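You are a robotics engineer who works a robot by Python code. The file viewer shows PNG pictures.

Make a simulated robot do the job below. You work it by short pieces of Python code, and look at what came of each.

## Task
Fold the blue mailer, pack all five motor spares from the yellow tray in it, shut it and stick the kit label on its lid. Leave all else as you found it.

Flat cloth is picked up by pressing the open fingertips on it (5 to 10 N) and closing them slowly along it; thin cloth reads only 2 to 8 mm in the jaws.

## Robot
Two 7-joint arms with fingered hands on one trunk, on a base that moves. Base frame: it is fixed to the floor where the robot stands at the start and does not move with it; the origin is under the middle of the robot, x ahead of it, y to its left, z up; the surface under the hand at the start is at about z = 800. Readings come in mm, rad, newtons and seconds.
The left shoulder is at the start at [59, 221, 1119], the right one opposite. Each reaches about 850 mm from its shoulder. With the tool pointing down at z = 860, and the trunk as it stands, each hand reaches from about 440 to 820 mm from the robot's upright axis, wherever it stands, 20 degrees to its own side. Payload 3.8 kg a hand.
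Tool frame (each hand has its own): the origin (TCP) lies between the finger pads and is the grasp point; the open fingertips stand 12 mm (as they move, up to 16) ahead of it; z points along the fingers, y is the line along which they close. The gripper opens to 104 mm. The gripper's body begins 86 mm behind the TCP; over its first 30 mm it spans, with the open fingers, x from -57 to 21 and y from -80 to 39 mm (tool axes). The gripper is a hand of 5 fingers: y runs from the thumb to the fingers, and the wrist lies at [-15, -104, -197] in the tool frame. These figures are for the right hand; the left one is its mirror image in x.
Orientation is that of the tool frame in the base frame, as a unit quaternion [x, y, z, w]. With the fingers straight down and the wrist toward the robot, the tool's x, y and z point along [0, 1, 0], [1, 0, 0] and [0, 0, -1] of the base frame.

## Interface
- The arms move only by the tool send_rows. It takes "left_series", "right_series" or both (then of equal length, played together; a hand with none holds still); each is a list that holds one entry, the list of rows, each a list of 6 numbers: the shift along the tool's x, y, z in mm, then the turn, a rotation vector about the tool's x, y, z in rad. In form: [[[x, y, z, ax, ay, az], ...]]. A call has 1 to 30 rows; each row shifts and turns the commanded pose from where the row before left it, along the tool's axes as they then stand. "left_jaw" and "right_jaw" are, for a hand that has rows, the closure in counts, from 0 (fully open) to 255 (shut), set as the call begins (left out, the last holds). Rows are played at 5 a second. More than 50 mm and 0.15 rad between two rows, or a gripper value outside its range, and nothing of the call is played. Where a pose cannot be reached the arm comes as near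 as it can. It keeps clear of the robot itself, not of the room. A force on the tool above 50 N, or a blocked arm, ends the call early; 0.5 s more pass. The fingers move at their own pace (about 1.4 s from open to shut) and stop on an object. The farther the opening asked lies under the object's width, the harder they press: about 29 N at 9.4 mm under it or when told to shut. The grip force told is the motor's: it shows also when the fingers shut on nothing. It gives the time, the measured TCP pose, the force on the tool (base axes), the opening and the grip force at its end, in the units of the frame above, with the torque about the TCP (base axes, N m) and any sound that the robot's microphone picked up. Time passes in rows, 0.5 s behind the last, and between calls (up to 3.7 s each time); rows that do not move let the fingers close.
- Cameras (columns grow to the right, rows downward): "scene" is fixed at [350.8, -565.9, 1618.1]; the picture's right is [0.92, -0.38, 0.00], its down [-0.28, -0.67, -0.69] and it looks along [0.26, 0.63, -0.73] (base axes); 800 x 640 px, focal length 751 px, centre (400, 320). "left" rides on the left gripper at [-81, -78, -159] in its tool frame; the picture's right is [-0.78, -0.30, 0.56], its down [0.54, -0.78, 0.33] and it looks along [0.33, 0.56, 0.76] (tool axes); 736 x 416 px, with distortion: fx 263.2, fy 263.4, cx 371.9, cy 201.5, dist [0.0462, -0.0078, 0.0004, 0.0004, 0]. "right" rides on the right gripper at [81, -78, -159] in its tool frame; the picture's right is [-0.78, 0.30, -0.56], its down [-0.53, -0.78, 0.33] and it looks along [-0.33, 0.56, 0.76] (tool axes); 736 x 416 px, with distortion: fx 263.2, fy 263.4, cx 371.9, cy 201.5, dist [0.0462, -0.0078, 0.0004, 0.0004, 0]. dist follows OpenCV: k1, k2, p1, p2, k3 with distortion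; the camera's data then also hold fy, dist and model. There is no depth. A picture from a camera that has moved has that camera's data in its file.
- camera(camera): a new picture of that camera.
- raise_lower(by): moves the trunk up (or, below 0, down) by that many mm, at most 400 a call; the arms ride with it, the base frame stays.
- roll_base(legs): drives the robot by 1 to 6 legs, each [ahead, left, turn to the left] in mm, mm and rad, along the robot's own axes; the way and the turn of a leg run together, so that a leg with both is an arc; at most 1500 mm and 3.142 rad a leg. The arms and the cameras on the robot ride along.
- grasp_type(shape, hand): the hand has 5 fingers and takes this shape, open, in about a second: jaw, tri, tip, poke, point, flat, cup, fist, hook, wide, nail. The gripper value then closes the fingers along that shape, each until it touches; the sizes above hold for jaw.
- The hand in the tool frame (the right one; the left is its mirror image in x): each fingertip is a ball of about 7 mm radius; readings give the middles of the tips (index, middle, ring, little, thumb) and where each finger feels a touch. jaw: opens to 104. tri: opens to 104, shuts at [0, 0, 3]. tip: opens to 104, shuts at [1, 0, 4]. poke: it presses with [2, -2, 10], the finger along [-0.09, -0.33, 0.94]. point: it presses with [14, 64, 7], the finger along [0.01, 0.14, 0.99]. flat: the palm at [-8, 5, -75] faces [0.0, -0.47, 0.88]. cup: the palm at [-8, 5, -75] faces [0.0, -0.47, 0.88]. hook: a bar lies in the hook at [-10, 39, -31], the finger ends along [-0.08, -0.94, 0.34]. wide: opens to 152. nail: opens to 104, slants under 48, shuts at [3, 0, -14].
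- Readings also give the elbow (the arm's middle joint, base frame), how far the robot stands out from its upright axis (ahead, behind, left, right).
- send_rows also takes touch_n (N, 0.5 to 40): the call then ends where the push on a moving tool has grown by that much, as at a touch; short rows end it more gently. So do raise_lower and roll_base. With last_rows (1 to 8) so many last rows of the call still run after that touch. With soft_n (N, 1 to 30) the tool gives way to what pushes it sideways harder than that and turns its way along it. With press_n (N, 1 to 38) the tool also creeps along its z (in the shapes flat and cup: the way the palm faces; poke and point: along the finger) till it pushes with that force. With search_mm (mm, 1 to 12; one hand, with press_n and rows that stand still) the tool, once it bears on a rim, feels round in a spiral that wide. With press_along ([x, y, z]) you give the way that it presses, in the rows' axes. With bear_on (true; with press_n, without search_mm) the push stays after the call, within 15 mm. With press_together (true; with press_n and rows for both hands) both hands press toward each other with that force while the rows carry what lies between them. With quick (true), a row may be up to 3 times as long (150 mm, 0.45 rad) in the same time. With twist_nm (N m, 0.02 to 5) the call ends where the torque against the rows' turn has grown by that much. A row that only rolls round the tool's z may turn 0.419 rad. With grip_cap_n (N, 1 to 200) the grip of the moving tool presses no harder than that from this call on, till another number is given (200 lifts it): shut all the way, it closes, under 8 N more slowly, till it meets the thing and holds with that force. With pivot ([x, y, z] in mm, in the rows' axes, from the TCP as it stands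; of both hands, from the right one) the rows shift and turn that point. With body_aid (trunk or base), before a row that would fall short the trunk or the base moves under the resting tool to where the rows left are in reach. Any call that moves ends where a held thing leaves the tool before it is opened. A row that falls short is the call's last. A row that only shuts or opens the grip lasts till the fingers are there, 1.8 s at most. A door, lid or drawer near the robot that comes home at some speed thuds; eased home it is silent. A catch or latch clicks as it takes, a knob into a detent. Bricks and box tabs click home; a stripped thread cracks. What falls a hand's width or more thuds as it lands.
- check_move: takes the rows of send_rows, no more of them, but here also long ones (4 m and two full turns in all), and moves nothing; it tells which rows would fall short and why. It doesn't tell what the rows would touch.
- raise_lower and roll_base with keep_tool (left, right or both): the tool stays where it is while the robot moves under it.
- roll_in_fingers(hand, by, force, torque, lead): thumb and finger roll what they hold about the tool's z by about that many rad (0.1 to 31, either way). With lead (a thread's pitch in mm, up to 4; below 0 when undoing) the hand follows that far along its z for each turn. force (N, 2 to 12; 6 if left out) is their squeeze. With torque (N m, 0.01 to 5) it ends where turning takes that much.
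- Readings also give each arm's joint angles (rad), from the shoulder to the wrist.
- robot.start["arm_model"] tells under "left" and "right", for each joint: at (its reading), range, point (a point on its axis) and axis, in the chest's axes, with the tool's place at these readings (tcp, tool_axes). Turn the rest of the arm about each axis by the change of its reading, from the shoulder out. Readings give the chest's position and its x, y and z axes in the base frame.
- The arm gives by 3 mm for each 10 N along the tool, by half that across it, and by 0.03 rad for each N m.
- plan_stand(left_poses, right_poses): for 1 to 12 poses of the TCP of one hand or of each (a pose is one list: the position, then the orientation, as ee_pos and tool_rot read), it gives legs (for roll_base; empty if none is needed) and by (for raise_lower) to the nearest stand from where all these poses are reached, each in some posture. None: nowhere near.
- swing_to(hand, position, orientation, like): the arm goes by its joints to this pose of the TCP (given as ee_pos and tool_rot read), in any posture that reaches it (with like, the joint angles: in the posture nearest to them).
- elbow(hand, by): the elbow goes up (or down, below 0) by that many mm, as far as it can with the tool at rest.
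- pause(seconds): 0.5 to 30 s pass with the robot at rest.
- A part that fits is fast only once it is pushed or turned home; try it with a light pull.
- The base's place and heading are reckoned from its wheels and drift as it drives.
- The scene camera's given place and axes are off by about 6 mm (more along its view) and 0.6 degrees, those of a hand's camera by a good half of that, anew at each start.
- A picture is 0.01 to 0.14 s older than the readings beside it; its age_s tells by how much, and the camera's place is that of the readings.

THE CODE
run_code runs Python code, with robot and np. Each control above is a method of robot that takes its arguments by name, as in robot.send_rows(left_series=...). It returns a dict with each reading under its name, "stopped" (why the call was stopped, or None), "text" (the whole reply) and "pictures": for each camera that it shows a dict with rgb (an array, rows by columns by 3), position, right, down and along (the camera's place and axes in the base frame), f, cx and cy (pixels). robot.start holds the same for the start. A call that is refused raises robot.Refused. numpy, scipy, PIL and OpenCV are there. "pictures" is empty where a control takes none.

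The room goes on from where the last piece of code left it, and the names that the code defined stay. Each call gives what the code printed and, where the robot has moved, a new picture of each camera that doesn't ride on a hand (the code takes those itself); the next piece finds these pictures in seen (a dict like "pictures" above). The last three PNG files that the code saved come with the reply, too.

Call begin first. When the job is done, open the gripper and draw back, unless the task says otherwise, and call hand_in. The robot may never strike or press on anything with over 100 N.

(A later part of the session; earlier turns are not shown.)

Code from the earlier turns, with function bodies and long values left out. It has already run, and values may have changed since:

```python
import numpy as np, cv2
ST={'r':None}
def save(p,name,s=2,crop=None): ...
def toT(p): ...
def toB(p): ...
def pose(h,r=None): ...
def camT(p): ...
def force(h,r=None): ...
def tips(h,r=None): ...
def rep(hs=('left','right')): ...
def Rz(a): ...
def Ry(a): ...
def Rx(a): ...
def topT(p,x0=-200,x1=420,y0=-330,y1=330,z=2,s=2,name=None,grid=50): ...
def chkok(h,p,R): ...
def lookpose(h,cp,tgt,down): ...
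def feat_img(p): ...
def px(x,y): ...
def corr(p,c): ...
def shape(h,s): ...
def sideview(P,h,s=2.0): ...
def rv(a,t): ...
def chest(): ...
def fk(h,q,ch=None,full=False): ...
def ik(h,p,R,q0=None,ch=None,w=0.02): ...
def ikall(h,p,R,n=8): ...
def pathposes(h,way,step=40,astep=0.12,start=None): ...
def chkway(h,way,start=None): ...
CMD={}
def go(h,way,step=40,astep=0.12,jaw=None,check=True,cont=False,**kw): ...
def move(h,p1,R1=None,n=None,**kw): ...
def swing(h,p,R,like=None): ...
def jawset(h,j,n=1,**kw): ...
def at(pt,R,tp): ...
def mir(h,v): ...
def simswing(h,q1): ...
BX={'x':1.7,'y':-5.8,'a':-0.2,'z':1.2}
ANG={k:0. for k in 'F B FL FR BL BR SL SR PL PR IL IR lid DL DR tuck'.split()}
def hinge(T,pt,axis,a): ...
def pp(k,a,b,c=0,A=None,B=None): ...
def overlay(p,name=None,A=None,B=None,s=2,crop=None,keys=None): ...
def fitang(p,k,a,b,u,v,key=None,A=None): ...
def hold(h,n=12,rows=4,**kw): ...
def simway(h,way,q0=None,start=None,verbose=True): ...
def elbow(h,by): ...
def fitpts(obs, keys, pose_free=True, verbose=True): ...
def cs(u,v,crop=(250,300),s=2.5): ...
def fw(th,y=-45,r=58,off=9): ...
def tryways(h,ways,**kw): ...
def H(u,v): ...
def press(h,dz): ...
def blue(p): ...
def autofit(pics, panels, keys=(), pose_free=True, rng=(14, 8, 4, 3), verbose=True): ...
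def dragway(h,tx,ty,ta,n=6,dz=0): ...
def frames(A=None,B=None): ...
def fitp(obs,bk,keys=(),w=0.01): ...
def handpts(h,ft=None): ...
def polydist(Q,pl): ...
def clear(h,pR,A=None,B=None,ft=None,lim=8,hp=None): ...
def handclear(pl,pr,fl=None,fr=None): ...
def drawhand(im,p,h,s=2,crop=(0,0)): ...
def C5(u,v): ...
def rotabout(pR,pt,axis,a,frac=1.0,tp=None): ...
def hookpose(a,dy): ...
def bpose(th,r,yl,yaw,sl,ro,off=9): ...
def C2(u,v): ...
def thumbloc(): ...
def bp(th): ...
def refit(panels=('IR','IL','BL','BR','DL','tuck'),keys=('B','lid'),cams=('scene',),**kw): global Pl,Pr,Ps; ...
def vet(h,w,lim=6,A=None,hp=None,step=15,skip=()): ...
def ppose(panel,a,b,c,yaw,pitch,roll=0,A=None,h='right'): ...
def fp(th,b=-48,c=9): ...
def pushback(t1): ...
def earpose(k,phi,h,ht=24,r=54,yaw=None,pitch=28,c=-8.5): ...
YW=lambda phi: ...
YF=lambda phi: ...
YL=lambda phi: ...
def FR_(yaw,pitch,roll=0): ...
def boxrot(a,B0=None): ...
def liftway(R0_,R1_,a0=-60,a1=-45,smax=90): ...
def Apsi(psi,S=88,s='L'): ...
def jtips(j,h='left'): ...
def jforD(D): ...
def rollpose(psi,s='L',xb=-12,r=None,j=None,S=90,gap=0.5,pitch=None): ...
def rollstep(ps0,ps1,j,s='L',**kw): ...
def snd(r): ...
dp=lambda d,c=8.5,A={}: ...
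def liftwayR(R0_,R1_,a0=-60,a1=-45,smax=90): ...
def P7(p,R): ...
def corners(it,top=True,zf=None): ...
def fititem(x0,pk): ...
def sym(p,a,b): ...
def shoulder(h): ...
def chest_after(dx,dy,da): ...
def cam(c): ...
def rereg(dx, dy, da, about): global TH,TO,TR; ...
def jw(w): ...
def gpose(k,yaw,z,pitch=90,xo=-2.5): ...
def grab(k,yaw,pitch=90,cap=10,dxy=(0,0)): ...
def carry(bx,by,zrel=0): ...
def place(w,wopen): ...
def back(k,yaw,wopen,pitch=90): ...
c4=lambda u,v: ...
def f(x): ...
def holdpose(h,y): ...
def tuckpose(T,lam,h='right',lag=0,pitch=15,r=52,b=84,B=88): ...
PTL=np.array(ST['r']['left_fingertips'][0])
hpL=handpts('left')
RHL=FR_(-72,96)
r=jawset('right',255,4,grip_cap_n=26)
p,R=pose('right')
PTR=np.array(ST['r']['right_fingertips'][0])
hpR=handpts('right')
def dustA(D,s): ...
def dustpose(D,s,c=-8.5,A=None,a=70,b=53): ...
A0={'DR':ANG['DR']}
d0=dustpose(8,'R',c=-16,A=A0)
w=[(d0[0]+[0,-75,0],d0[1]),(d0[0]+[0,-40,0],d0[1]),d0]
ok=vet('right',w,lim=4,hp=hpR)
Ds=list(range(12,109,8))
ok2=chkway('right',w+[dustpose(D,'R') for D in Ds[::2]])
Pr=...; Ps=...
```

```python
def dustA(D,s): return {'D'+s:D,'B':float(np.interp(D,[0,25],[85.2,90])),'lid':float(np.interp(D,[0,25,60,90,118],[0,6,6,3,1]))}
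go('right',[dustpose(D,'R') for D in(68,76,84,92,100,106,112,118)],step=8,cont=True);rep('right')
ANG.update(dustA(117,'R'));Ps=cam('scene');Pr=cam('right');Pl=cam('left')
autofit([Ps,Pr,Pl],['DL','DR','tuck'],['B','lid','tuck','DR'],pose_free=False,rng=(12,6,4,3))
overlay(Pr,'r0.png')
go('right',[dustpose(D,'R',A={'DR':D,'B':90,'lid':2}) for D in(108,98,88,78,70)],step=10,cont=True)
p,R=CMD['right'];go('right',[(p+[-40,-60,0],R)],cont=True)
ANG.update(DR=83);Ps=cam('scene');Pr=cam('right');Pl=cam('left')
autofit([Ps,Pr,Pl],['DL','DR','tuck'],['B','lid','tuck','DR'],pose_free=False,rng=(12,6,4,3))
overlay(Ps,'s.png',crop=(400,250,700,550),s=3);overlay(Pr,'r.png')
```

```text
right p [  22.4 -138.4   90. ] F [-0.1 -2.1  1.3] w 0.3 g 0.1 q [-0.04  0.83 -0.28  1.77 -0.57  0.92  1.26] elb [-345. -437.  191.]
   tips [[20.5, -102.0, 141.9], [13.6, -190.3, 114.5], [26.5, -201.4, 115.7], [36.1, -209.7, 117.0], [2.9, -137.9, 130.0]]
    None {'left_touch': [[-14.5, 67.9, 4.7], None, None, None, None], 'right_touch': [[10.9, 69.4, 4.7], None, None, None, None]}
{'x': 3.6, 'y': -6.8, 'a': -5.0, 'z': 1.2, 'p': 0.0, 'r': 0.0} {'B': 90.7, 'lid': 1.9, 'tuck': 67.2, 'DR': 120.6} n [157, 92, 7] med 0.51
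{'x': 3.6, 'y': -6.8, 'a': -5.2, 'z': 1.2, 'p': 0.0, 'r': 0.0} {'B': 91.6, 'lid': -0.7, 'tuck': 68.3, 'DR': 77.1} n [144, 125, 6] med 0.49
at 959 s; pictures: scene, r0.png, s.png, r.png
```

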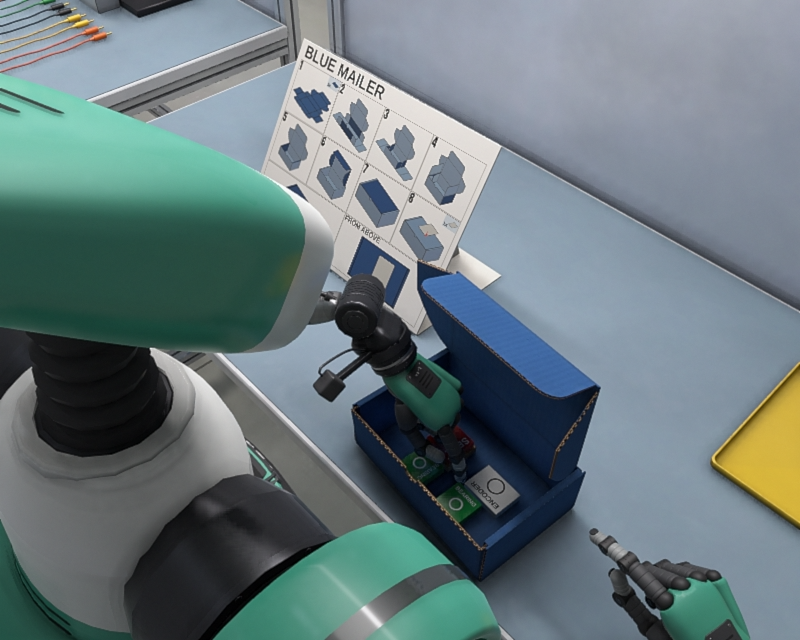

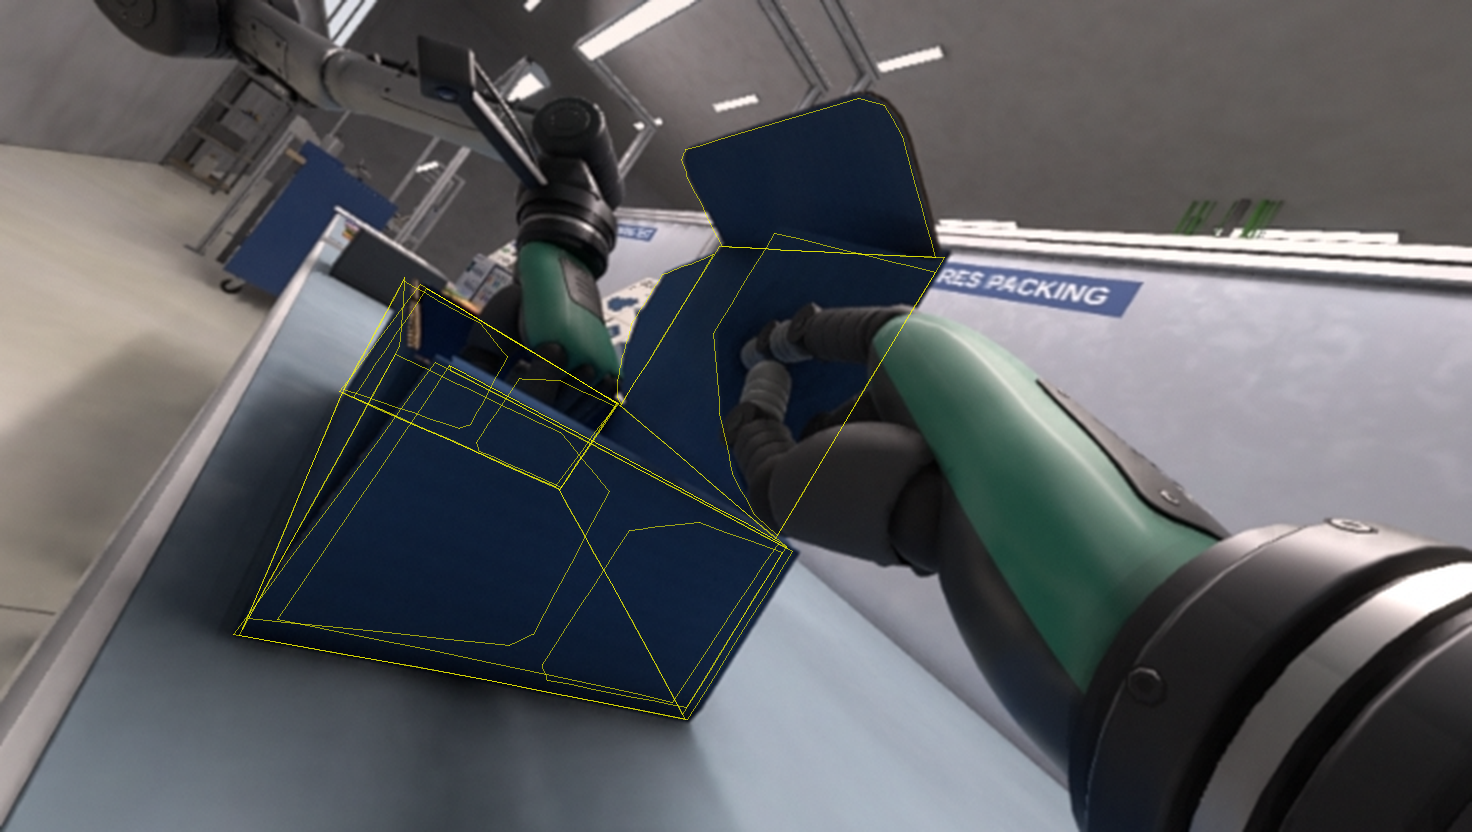

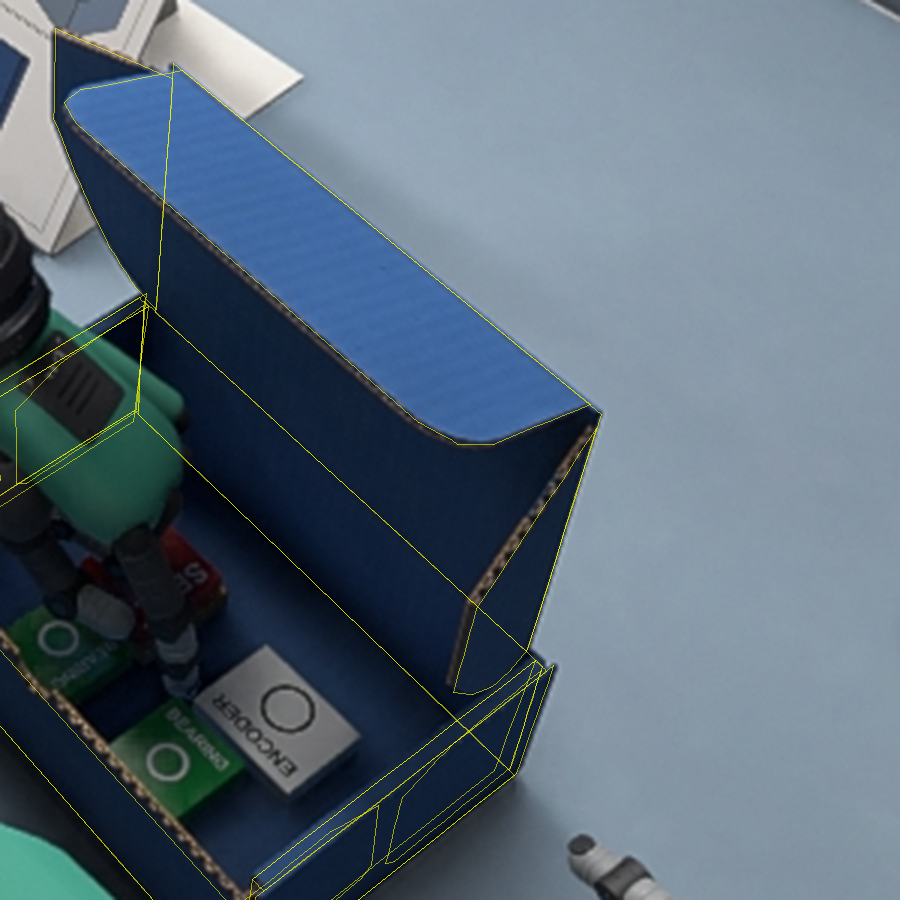

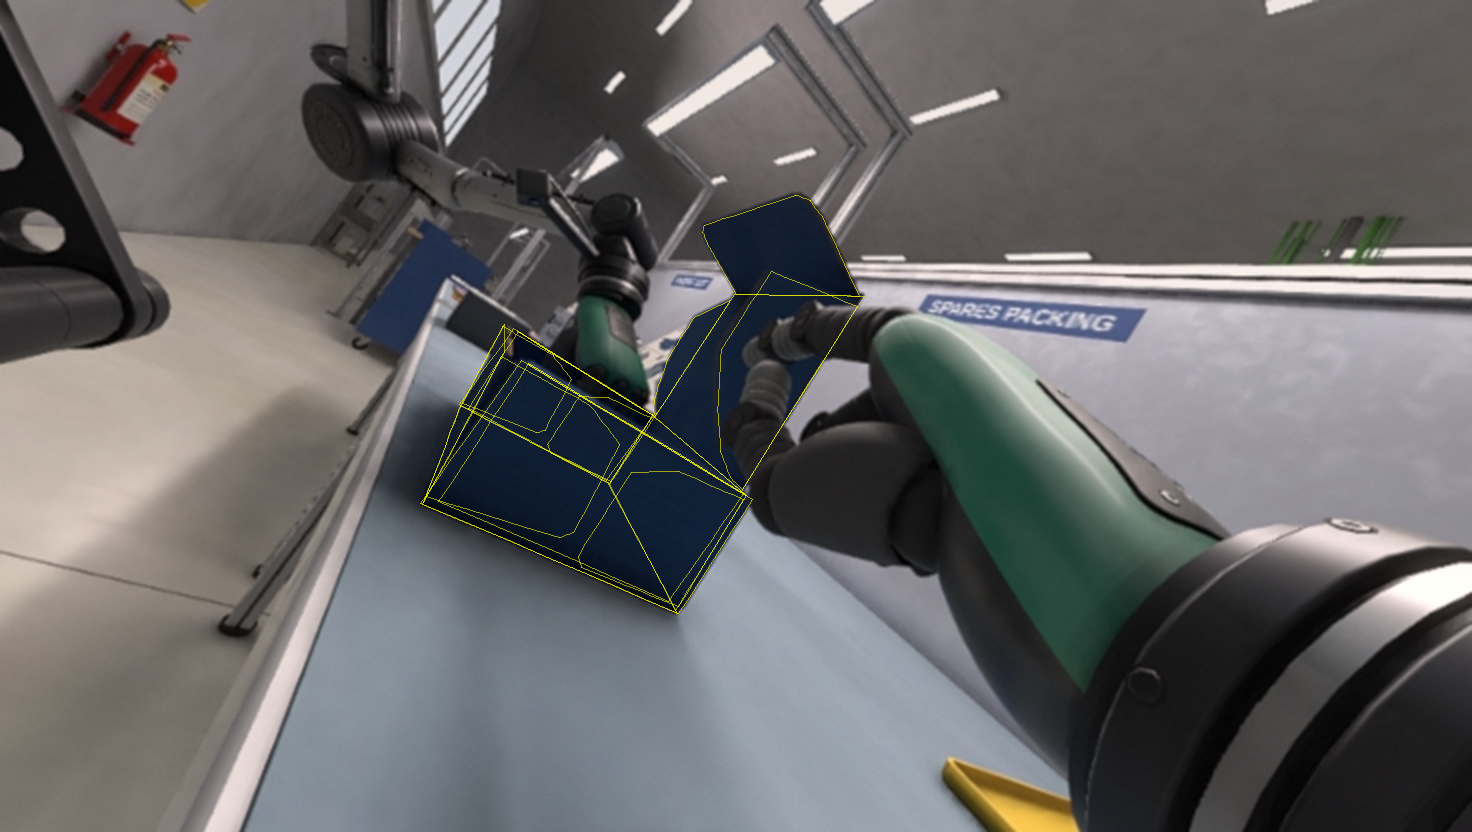

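```python
o=(400,250)
fitp([(Ps,'DR',117,-72,*cs(470,603,o,3)),(Ps,'DR',64,-72,*cs(451,685,o,3))],[],['DR'])
a=np.clip(Ps['rgb'].astype(float)*1.8,0,255).astype(np.uint8);overlay({**Ps,'rgb':a},'s.png',crop=(520,370,620,510),s=8,keys=['DR'])
autofit([Ps,Pr,Pl],['F'],['F'],pose_free=False,rng=(6,4,3))
```

```text
{'x': 3.6, 'y': -6.8, 'a': -5.2, 'z': 1.2, 'p': 0.0, 'r': 0.0} {'DR': 79.1} res [0.6 1.2]
{'x': 2.8, 'y': -6.8, 'a': -5.4, 'z': 1.2, 'p': 0.0, 'r': 0.0} {'F': 84.4} n [96, 48, 83] med 0.51
at 959 s; pictures: s.png
```

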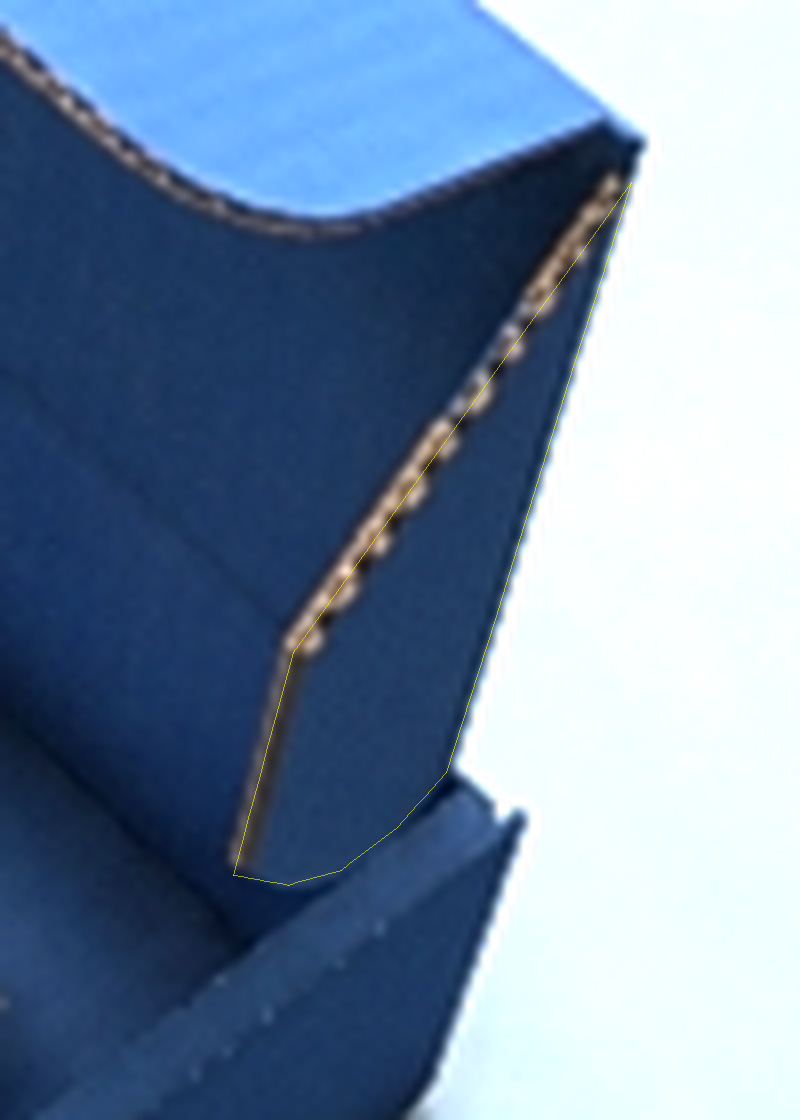

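```python
BX.update(x=3.4,y=-6.8,a=-5.2);ANG.update(B=91,lid=0)
Af=lambda D,s:{'D'+s:D,'B':91,'lid':float(np.interp(D,[80,100,126],[0.5,1.5,0.5]))}
print(clear('right',dustpose(126,'R',A=Af(126,'R')),A=Af(126,'R'),lim=8,hp=hpR),clear('left',pose('left'),A=Af(126,'R'),lim=20))
go('right',[dustpose(D,'R',A=Af(D,'R')) for D in(68,80,92,104,112,119,126)],step=10,cont=True);rep('right')
go('right',[dustpose(D,'R',A=Af(D,'R')) for D in(114,102,90,80,72)],step=10,cont=True)
p,R=CMD['right'];go('right',[(p+[-40,-60,0],R)],cont=True)
Ps=cam('scene');ANG['DR']=85
a=np.clip(Ps['rgb'].astype(float)*1.8,0,255).astype(np.uint8);overlay({**Ps,'rgb':a},'s.png',crop=(520,370,620,510),s=8,keys=['DR'])
```

```text
{'idx-DR': 0} {'idx-base': -2, 'idx-table': 0}
right p [  22.5 -131.7   89.5] F [-0.1 -3.  -0.2] w 96.0 g 0.0 q [-0.03  0.82 -0.3   1.78 -0.58  0.9   1.26] elb [-344. -438.  187.]
   tips [[20.7, -96.4, 141.2], [13.5, -183.7, 113.8], [26.3, -194.8, 115.0], [35.8, -203.1, 116.2], [3.1, -131.3, 129.6]]
    None {'left_touch': [[-14.7, 68.6, 5.0], None, None, None, None], 'right_touch': [[9.6, 68.6, 4.1], None, None, None, None]}
at 967 s; pictures: scene, s.png
```

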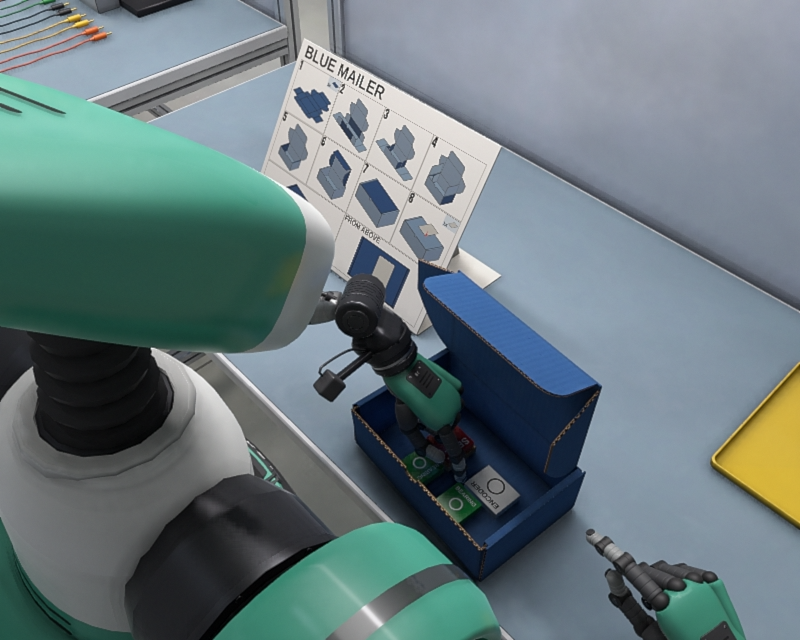

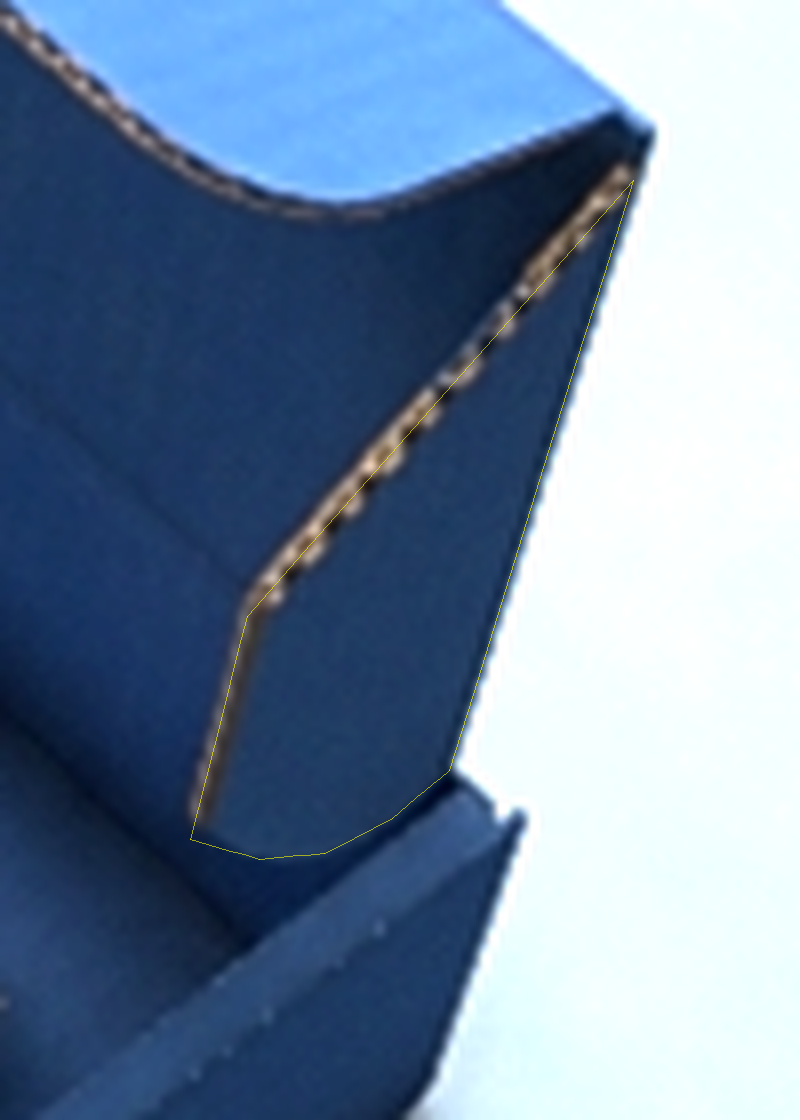

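```python
ANG.update(DR=84.5,B=90.5,lid=-0.3)
p,R=pose('left');t=pp('base',-8,-4.5,0)
wl=[(p+[0,0,25],R),at(np.r_[t[:2],70]+[-10,0,0],RHL,PTL),at(np.r_[t[:2],112]+[-25,40,0],FR_(-72,90),PTL),at([-30,200,150],FR_(-85,55),PTL),at([0,270,145],FR_(-95,32),PTL)]
ok=vet('left',wl,lim=6,hp=hpL,skip=('base','table'));print(ok)
if ok: go('left',wl)
for yaw in(45,55,65):
  for pitch in(92,98):
    pR=at(pp('base',-20,-1,8.3),FR_(yaw,pitch),PTR);q,e,m=ik('right',*pR,[0.4,0.7,-0.7,2.1,0.9,-1.2,-0.4])
    print(yaw,pitch,clear('right',pR,A={'DL':110,'lid':8},lim=18,hp=hpR),round(e),round(m,2))
```

```text
True
45 92 {'idx-base': 0, 'thb-F': 2, 'palm-PR': 15, 'palm-IR': 15, 'lit-IR': 15, 'idx-table': 2} 0 0.22
45 98 {'idx-base': 0, 'thb-F': 8, 'idx-table': 2} 0 0.25
55 92 {'idx-base': 0, 'thb-F': 14, 'lit-FR': 18, 'palm-DR': 10, 'cuff-DR': 15, 'palm-SR': 18, 'palm-PR': 15, 'palm-IR': 15, 'lit-IR': 14, 'idx-table': 2} 0 0.28
55 98 {'idx-base': 0, 'thb-F': 18, 'palm-DR': 3, 'cuff-DR': 4, 'idx-table': 2} 0 0.3
65 92 {'idx-base': 0, 'palm-DR': -4, 'cuff-DR': -4, 'palm-PR': 16, 'palm-IR': 16, 'lit-IR': 17, 'idx-table': 2} 0 0.36
65 98 {'idx-base': 0, 'cuff-tuck': 11, 'cam-DR': 18, 'palm-DR': -9, 'cuff-DR': -16, 'idx-table': 2} 0 0.37
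at 970 s; pictures: scene
```

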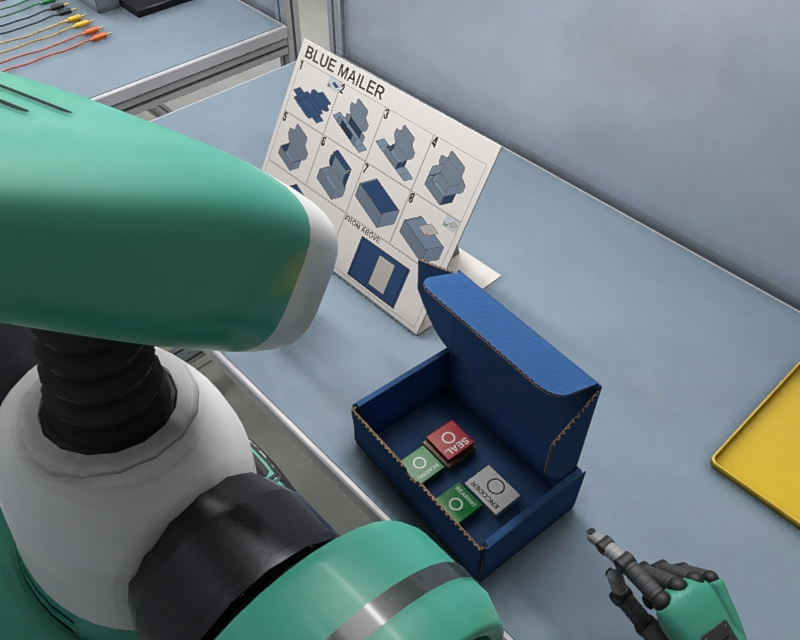

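```python
RHR=FR_(48,95);t=pp('base',-13,-3,0)
w=[at([-60,-170,125],FR_(70,50),PTR),at([-55,-60,112],FR_(60,75),PTR),at(np.r_[t[:2],92]+[-25,0,0],FR_(52,88),PTR),at(np.r_[t[:2],55]+[-5,0,0],RHR,PTR),at(np.r_[t[:2],28],RHR,PTR)]
ok=vet('right',w,lim=6,hp=hpR);print(ok)
if ok:
    go('right',w,step=35)
    go('right',[at(np.r_[t[:2],4],RHR,PTR)],step=3,touch_n=2.5,cont=True,check=False);rep('right')
    p,R=pose('right');go('right',[(p-[0,0,11],R)],step=2,check=False);rep('right')
    Pr=cam('right');overlay(Pr,'r.png')
```

```text
True
STOP right stopped in row 8 (right hand): the force on the tool changed by as much as was asked; the commanded pose now lies on the row's line, as far along as the tool got
right p [-44.7 -67.8  12.9] F [ 0.9 -0.9  0.7] w 0.1 g 0.1 q [-1.15  2.55  0.62  2.26  0.44 -0.56  1.47] elb [ -99. -380.  450.]
   tips [[-13.4, -12.2, 7.8], [-38.9, -76.0, 70.1], [-28.2, -87.9, 75.9], [-20.1, -96.5, 80.5], [-36.6, -31.3, 37.0]]
    stopped in row 8 (right hand): the force on the tool changed by as much as was asked; the commanded pose now lies on the row's line, as far along as the tool got {'right_touch': [[14.1, 64.1, 5.6], None, None, None, None]}
right p [-44.6 -69.5  11.3] F [-1.1 -0.   9. ] w 0.1 g 0.1 q [-1.17  2.53  0.62  2.26  0.4  -0.56  1.48] elb [-102. -384.  443.]
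   tips [[-12.3, -12.2, 8.6], [-39.3, -78.5, 68.5], [-28.6, -90.4, 74.2], [-20.4, -99.1, 78.7], [-36.8, -33.3, 36.0]]
    None {'right_touch': [[13.6, 69.0, 3.7], None, None, None, None]}
at 978 s; pictures: scene, r.png
```

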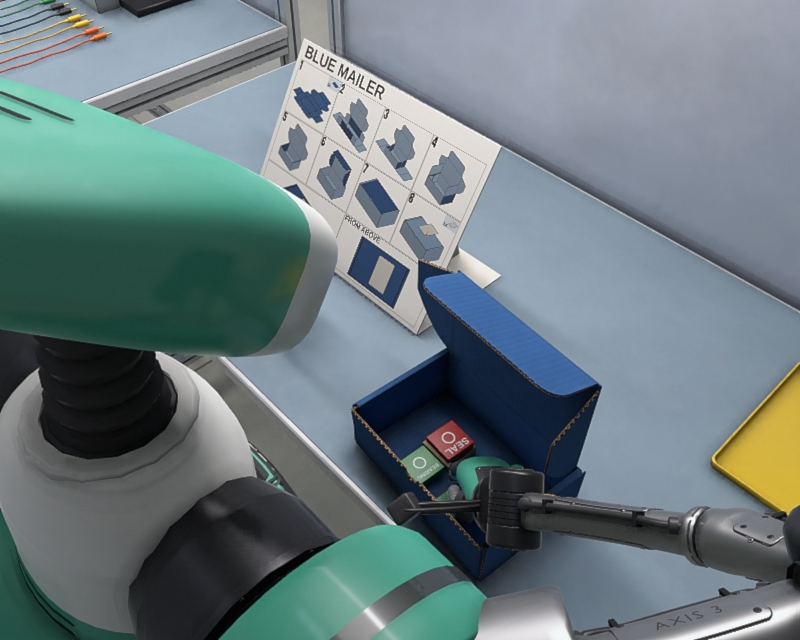

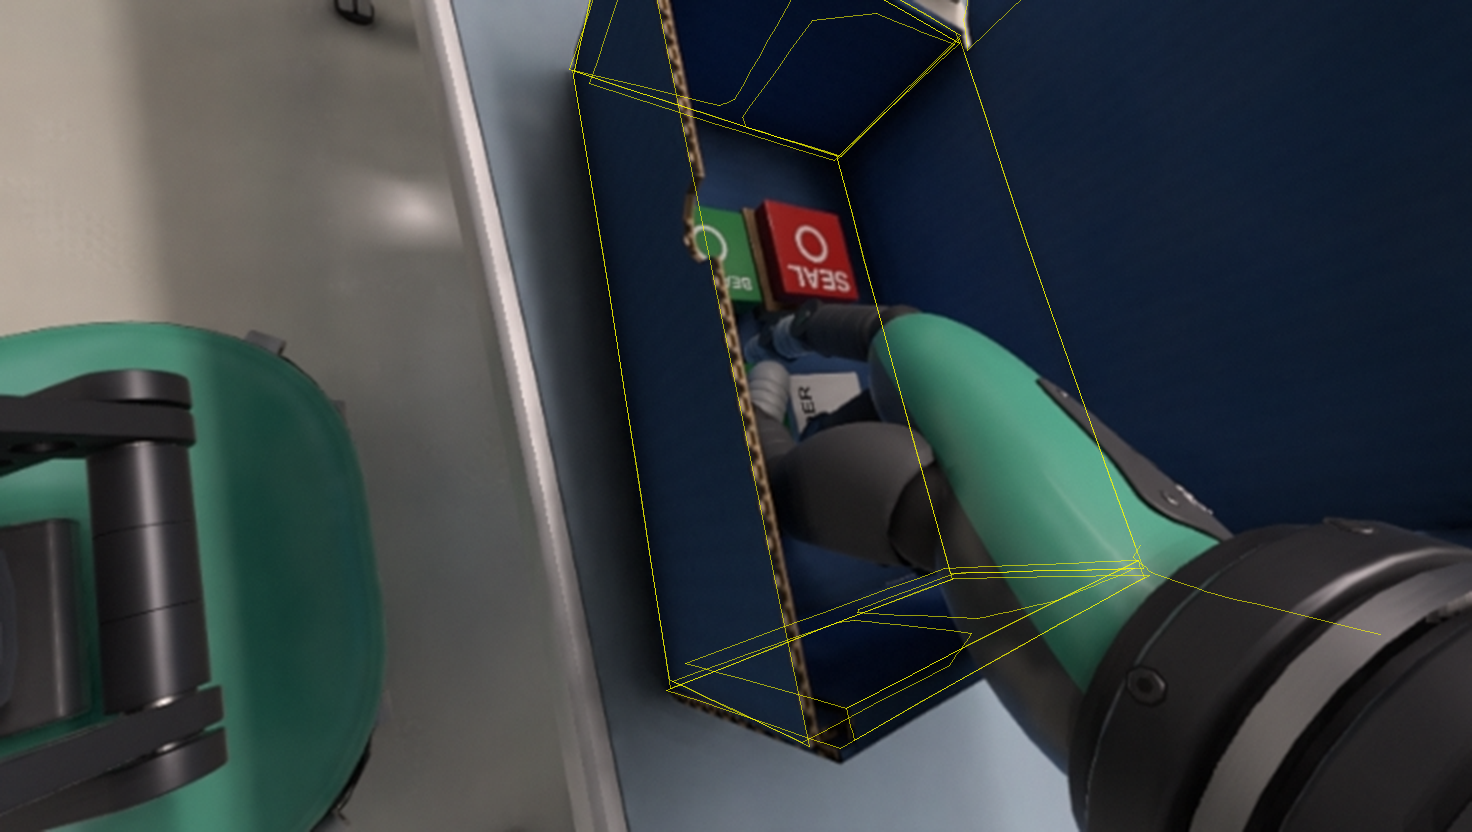

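```python
import inspect
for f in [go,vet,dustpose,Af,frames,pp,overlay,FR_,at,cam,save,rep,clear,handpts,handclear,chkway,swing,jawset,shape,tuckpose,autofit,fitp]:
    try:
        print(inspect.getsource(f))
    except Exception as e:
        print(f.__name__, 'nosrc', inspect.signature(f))
print(BX,ANG)
rep('left');rep('right')
p=cam('scene'); save(p,'s.png',2)
```

```text
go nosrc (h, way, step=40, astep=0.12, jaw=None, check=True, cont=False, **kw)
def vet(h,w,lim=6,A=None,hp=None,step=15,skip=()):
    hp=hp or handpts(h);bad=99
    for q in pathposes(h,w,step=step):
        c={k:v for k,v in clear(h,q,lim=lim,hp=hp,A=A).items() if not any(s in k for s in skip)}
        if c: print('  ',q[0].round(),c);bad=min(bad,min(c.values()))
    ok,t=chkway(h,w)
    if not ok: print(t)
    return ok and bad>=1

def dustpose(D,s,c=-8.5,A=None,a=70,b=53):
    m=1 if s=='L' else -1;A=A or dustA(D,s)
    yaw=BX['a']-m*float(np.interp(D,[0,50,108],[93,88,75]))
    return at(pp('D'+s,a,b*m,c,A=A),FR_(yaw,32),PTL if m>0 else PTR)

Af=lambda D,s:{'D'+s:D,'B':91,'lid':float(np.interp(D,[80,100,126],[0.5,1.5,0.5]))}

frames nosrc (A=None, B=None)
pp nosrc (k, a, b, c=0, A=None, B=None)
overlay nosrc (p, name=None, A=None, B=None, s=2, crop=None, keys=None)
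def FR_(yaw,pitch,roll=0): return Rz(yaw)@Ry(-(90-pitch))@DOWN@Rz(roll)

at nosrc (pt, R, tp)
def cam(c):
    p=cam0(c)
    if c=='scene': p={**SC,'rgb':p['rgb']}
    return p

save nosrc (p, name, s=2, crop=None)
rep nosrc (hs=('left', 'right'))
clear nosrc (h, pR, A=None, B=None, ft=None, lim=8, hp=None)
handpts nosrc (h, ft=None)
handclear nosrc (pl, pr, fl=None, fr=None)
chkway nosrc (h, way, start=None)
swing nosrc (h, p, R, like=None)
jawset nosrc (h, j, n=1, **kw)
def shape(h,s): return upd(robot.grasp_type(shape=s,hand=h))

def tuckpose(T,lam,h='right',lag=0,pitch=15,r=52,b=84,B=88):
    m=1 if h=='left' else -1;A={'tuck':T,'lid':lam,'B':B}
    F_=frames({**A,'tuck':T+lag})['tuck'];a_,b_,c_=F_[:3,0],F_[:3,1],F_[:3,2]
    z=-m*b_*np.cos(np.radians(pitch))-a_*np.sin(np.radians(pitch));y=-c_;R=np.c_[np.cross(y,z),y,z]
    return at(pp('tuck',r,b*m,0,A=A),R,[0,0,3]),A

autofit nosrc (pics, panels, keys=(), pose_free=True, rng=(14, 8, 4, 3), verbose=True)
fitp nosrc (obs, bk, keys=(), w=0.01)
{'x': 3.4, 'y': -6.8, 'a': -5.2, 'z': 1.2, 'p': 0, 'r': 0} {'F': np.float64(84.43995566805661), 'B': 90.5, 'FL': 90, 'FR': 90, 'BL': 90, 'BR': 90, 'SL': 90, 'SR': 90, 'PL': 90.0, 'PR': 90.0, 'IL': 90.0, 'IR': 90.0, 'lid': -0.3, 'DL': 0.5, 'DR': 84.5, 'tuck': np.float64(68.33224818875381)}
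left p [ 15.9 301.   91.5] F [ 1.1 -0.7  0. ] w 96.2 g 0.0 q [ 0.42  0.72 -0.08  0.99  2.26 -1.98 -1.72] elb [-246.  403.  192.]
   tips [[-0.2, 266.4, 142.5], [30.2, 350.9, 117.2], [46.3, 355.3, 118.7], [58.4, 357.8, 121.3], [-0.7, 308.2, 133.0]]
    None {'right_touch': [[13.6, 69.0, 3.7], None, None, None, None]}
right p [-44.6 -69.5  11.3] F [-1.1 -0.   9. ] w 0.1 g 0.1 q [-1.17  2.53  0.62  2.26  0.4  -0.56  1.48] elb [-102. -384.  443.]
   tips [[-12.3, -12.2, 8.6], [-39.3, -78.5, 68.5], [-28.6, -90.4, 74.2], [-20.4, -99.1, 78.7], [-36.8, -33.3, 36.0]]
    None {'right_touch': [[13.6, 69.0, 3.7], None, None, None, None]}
at 978 s; pictures: s.png
```

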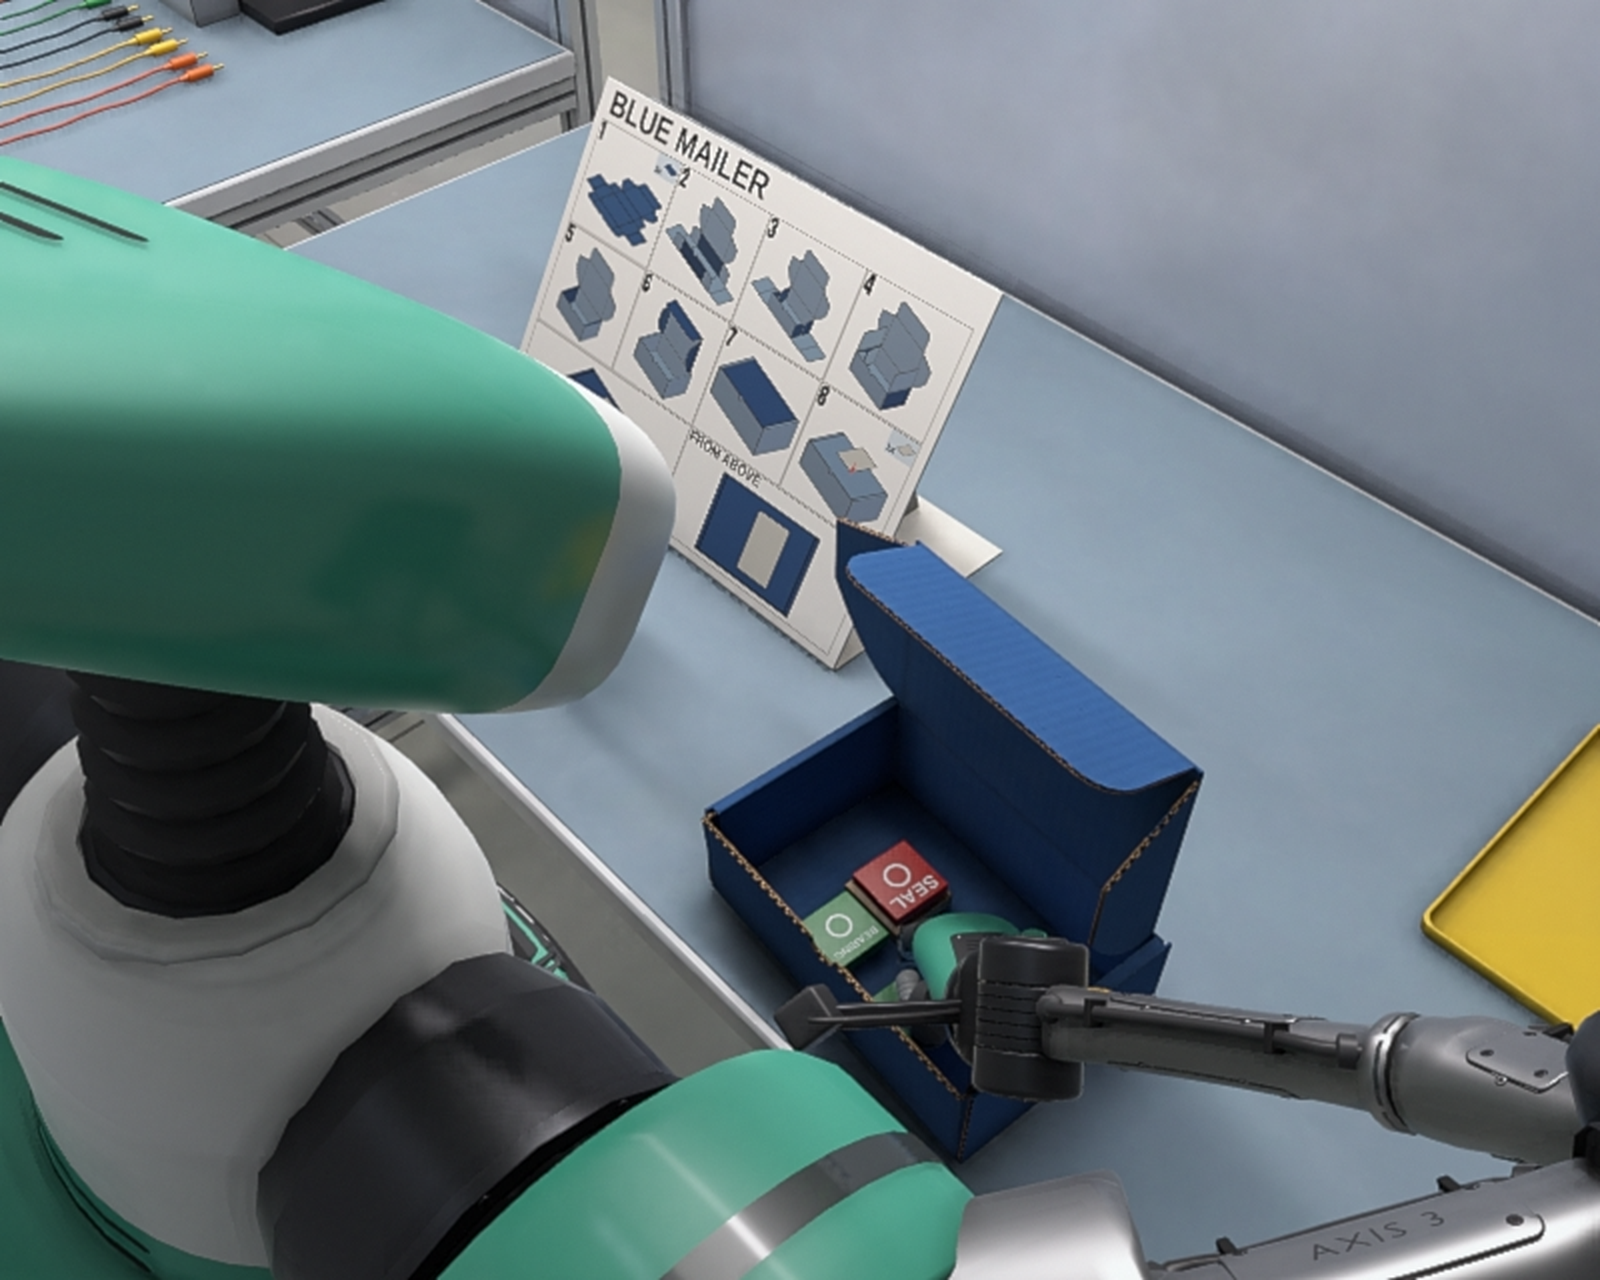

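```python
print(CMD['right'][0].round(1), CMD['left'][0].round(1))
print(PTL,PTR)
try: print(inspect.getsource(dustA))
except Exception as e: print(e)
for D in [0,15,30,45,60,80,100,126]:
    q=dustpose(D,'L',A=Af(D,'L'))
    print(D,q[0].round(),(q[0]+q[1]@PTL).round(), clear('left',q,A=Af(D,'L'),lim=12,hp=hpL), round(handclear(q,pose('right'),None,None),1) if False else '')
d0=dustpose(0,'L',c=-16,A={'DL':0})
print(d0[0].round(),(d0[0]+d0[1]@PTL).round())
print(frames().keys())
import types
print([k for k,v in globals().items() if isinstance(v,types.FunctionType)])
overlay(p,'o.png',s=2)
```

```text
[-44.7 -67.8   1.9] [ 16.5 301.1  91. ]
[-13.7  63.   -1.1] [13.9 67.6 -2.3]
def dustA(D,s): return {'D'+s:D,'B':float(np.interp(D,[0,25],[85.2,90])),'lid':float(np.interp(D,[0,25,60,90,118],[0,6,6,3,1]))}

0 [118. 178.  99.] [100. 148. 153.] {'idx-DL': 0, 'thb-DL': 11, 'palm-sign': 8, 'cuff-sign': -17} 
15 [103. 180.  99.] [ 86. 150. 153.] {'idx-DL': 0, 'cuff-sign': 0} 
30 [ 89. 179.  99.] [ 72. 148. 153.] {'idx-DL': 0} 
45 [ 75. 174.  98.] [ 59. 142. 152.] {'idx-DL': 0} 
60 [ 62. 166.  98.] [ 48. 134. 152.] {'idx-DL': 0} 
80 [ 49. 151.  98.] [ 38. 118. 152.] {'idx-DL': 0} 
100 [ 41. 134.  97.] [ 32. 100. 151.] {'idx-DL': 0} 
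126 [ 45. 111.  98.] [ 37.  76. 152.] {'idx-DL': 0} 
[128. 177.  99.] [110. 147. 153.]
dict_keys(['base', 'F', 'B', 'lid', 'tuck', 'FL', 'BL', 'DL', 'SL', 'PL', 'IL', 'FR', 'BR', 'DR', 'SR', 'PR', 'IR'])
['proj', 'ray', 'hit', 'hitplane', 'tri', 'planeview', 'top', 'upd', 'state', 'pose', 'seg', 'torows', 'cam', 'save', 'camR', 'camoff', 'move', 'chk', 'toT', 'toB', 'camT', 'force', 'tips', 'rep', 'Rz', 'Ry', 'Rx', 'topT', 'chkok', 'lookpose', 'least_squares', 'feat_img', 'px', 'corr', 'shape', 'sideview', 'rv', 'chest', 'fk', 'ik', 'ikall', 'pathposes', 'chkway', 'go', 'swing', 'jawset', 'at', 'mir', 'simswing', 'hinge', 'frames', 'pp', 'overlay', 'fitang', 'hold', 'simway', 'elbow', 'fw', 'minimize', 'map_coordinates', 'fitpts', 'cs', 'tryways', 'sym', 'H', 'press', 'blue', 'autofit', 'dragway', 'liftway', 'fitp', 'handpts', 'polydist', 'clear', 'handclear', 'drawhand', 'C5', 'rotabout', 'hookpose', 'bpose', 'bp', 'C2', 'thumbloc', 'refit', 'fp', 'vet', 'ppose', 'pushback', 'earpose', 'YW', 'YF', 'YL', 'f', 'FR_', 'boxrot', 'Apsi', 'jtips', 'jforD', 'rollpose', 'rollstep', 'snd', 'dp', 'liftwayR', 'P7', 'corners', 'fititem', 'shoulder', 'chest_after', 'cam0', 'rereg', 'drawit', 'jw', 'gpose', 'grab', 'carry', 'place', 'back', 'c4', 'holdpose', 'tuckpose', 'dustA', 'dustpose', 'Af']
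at 978 s; pictures: o.png
```

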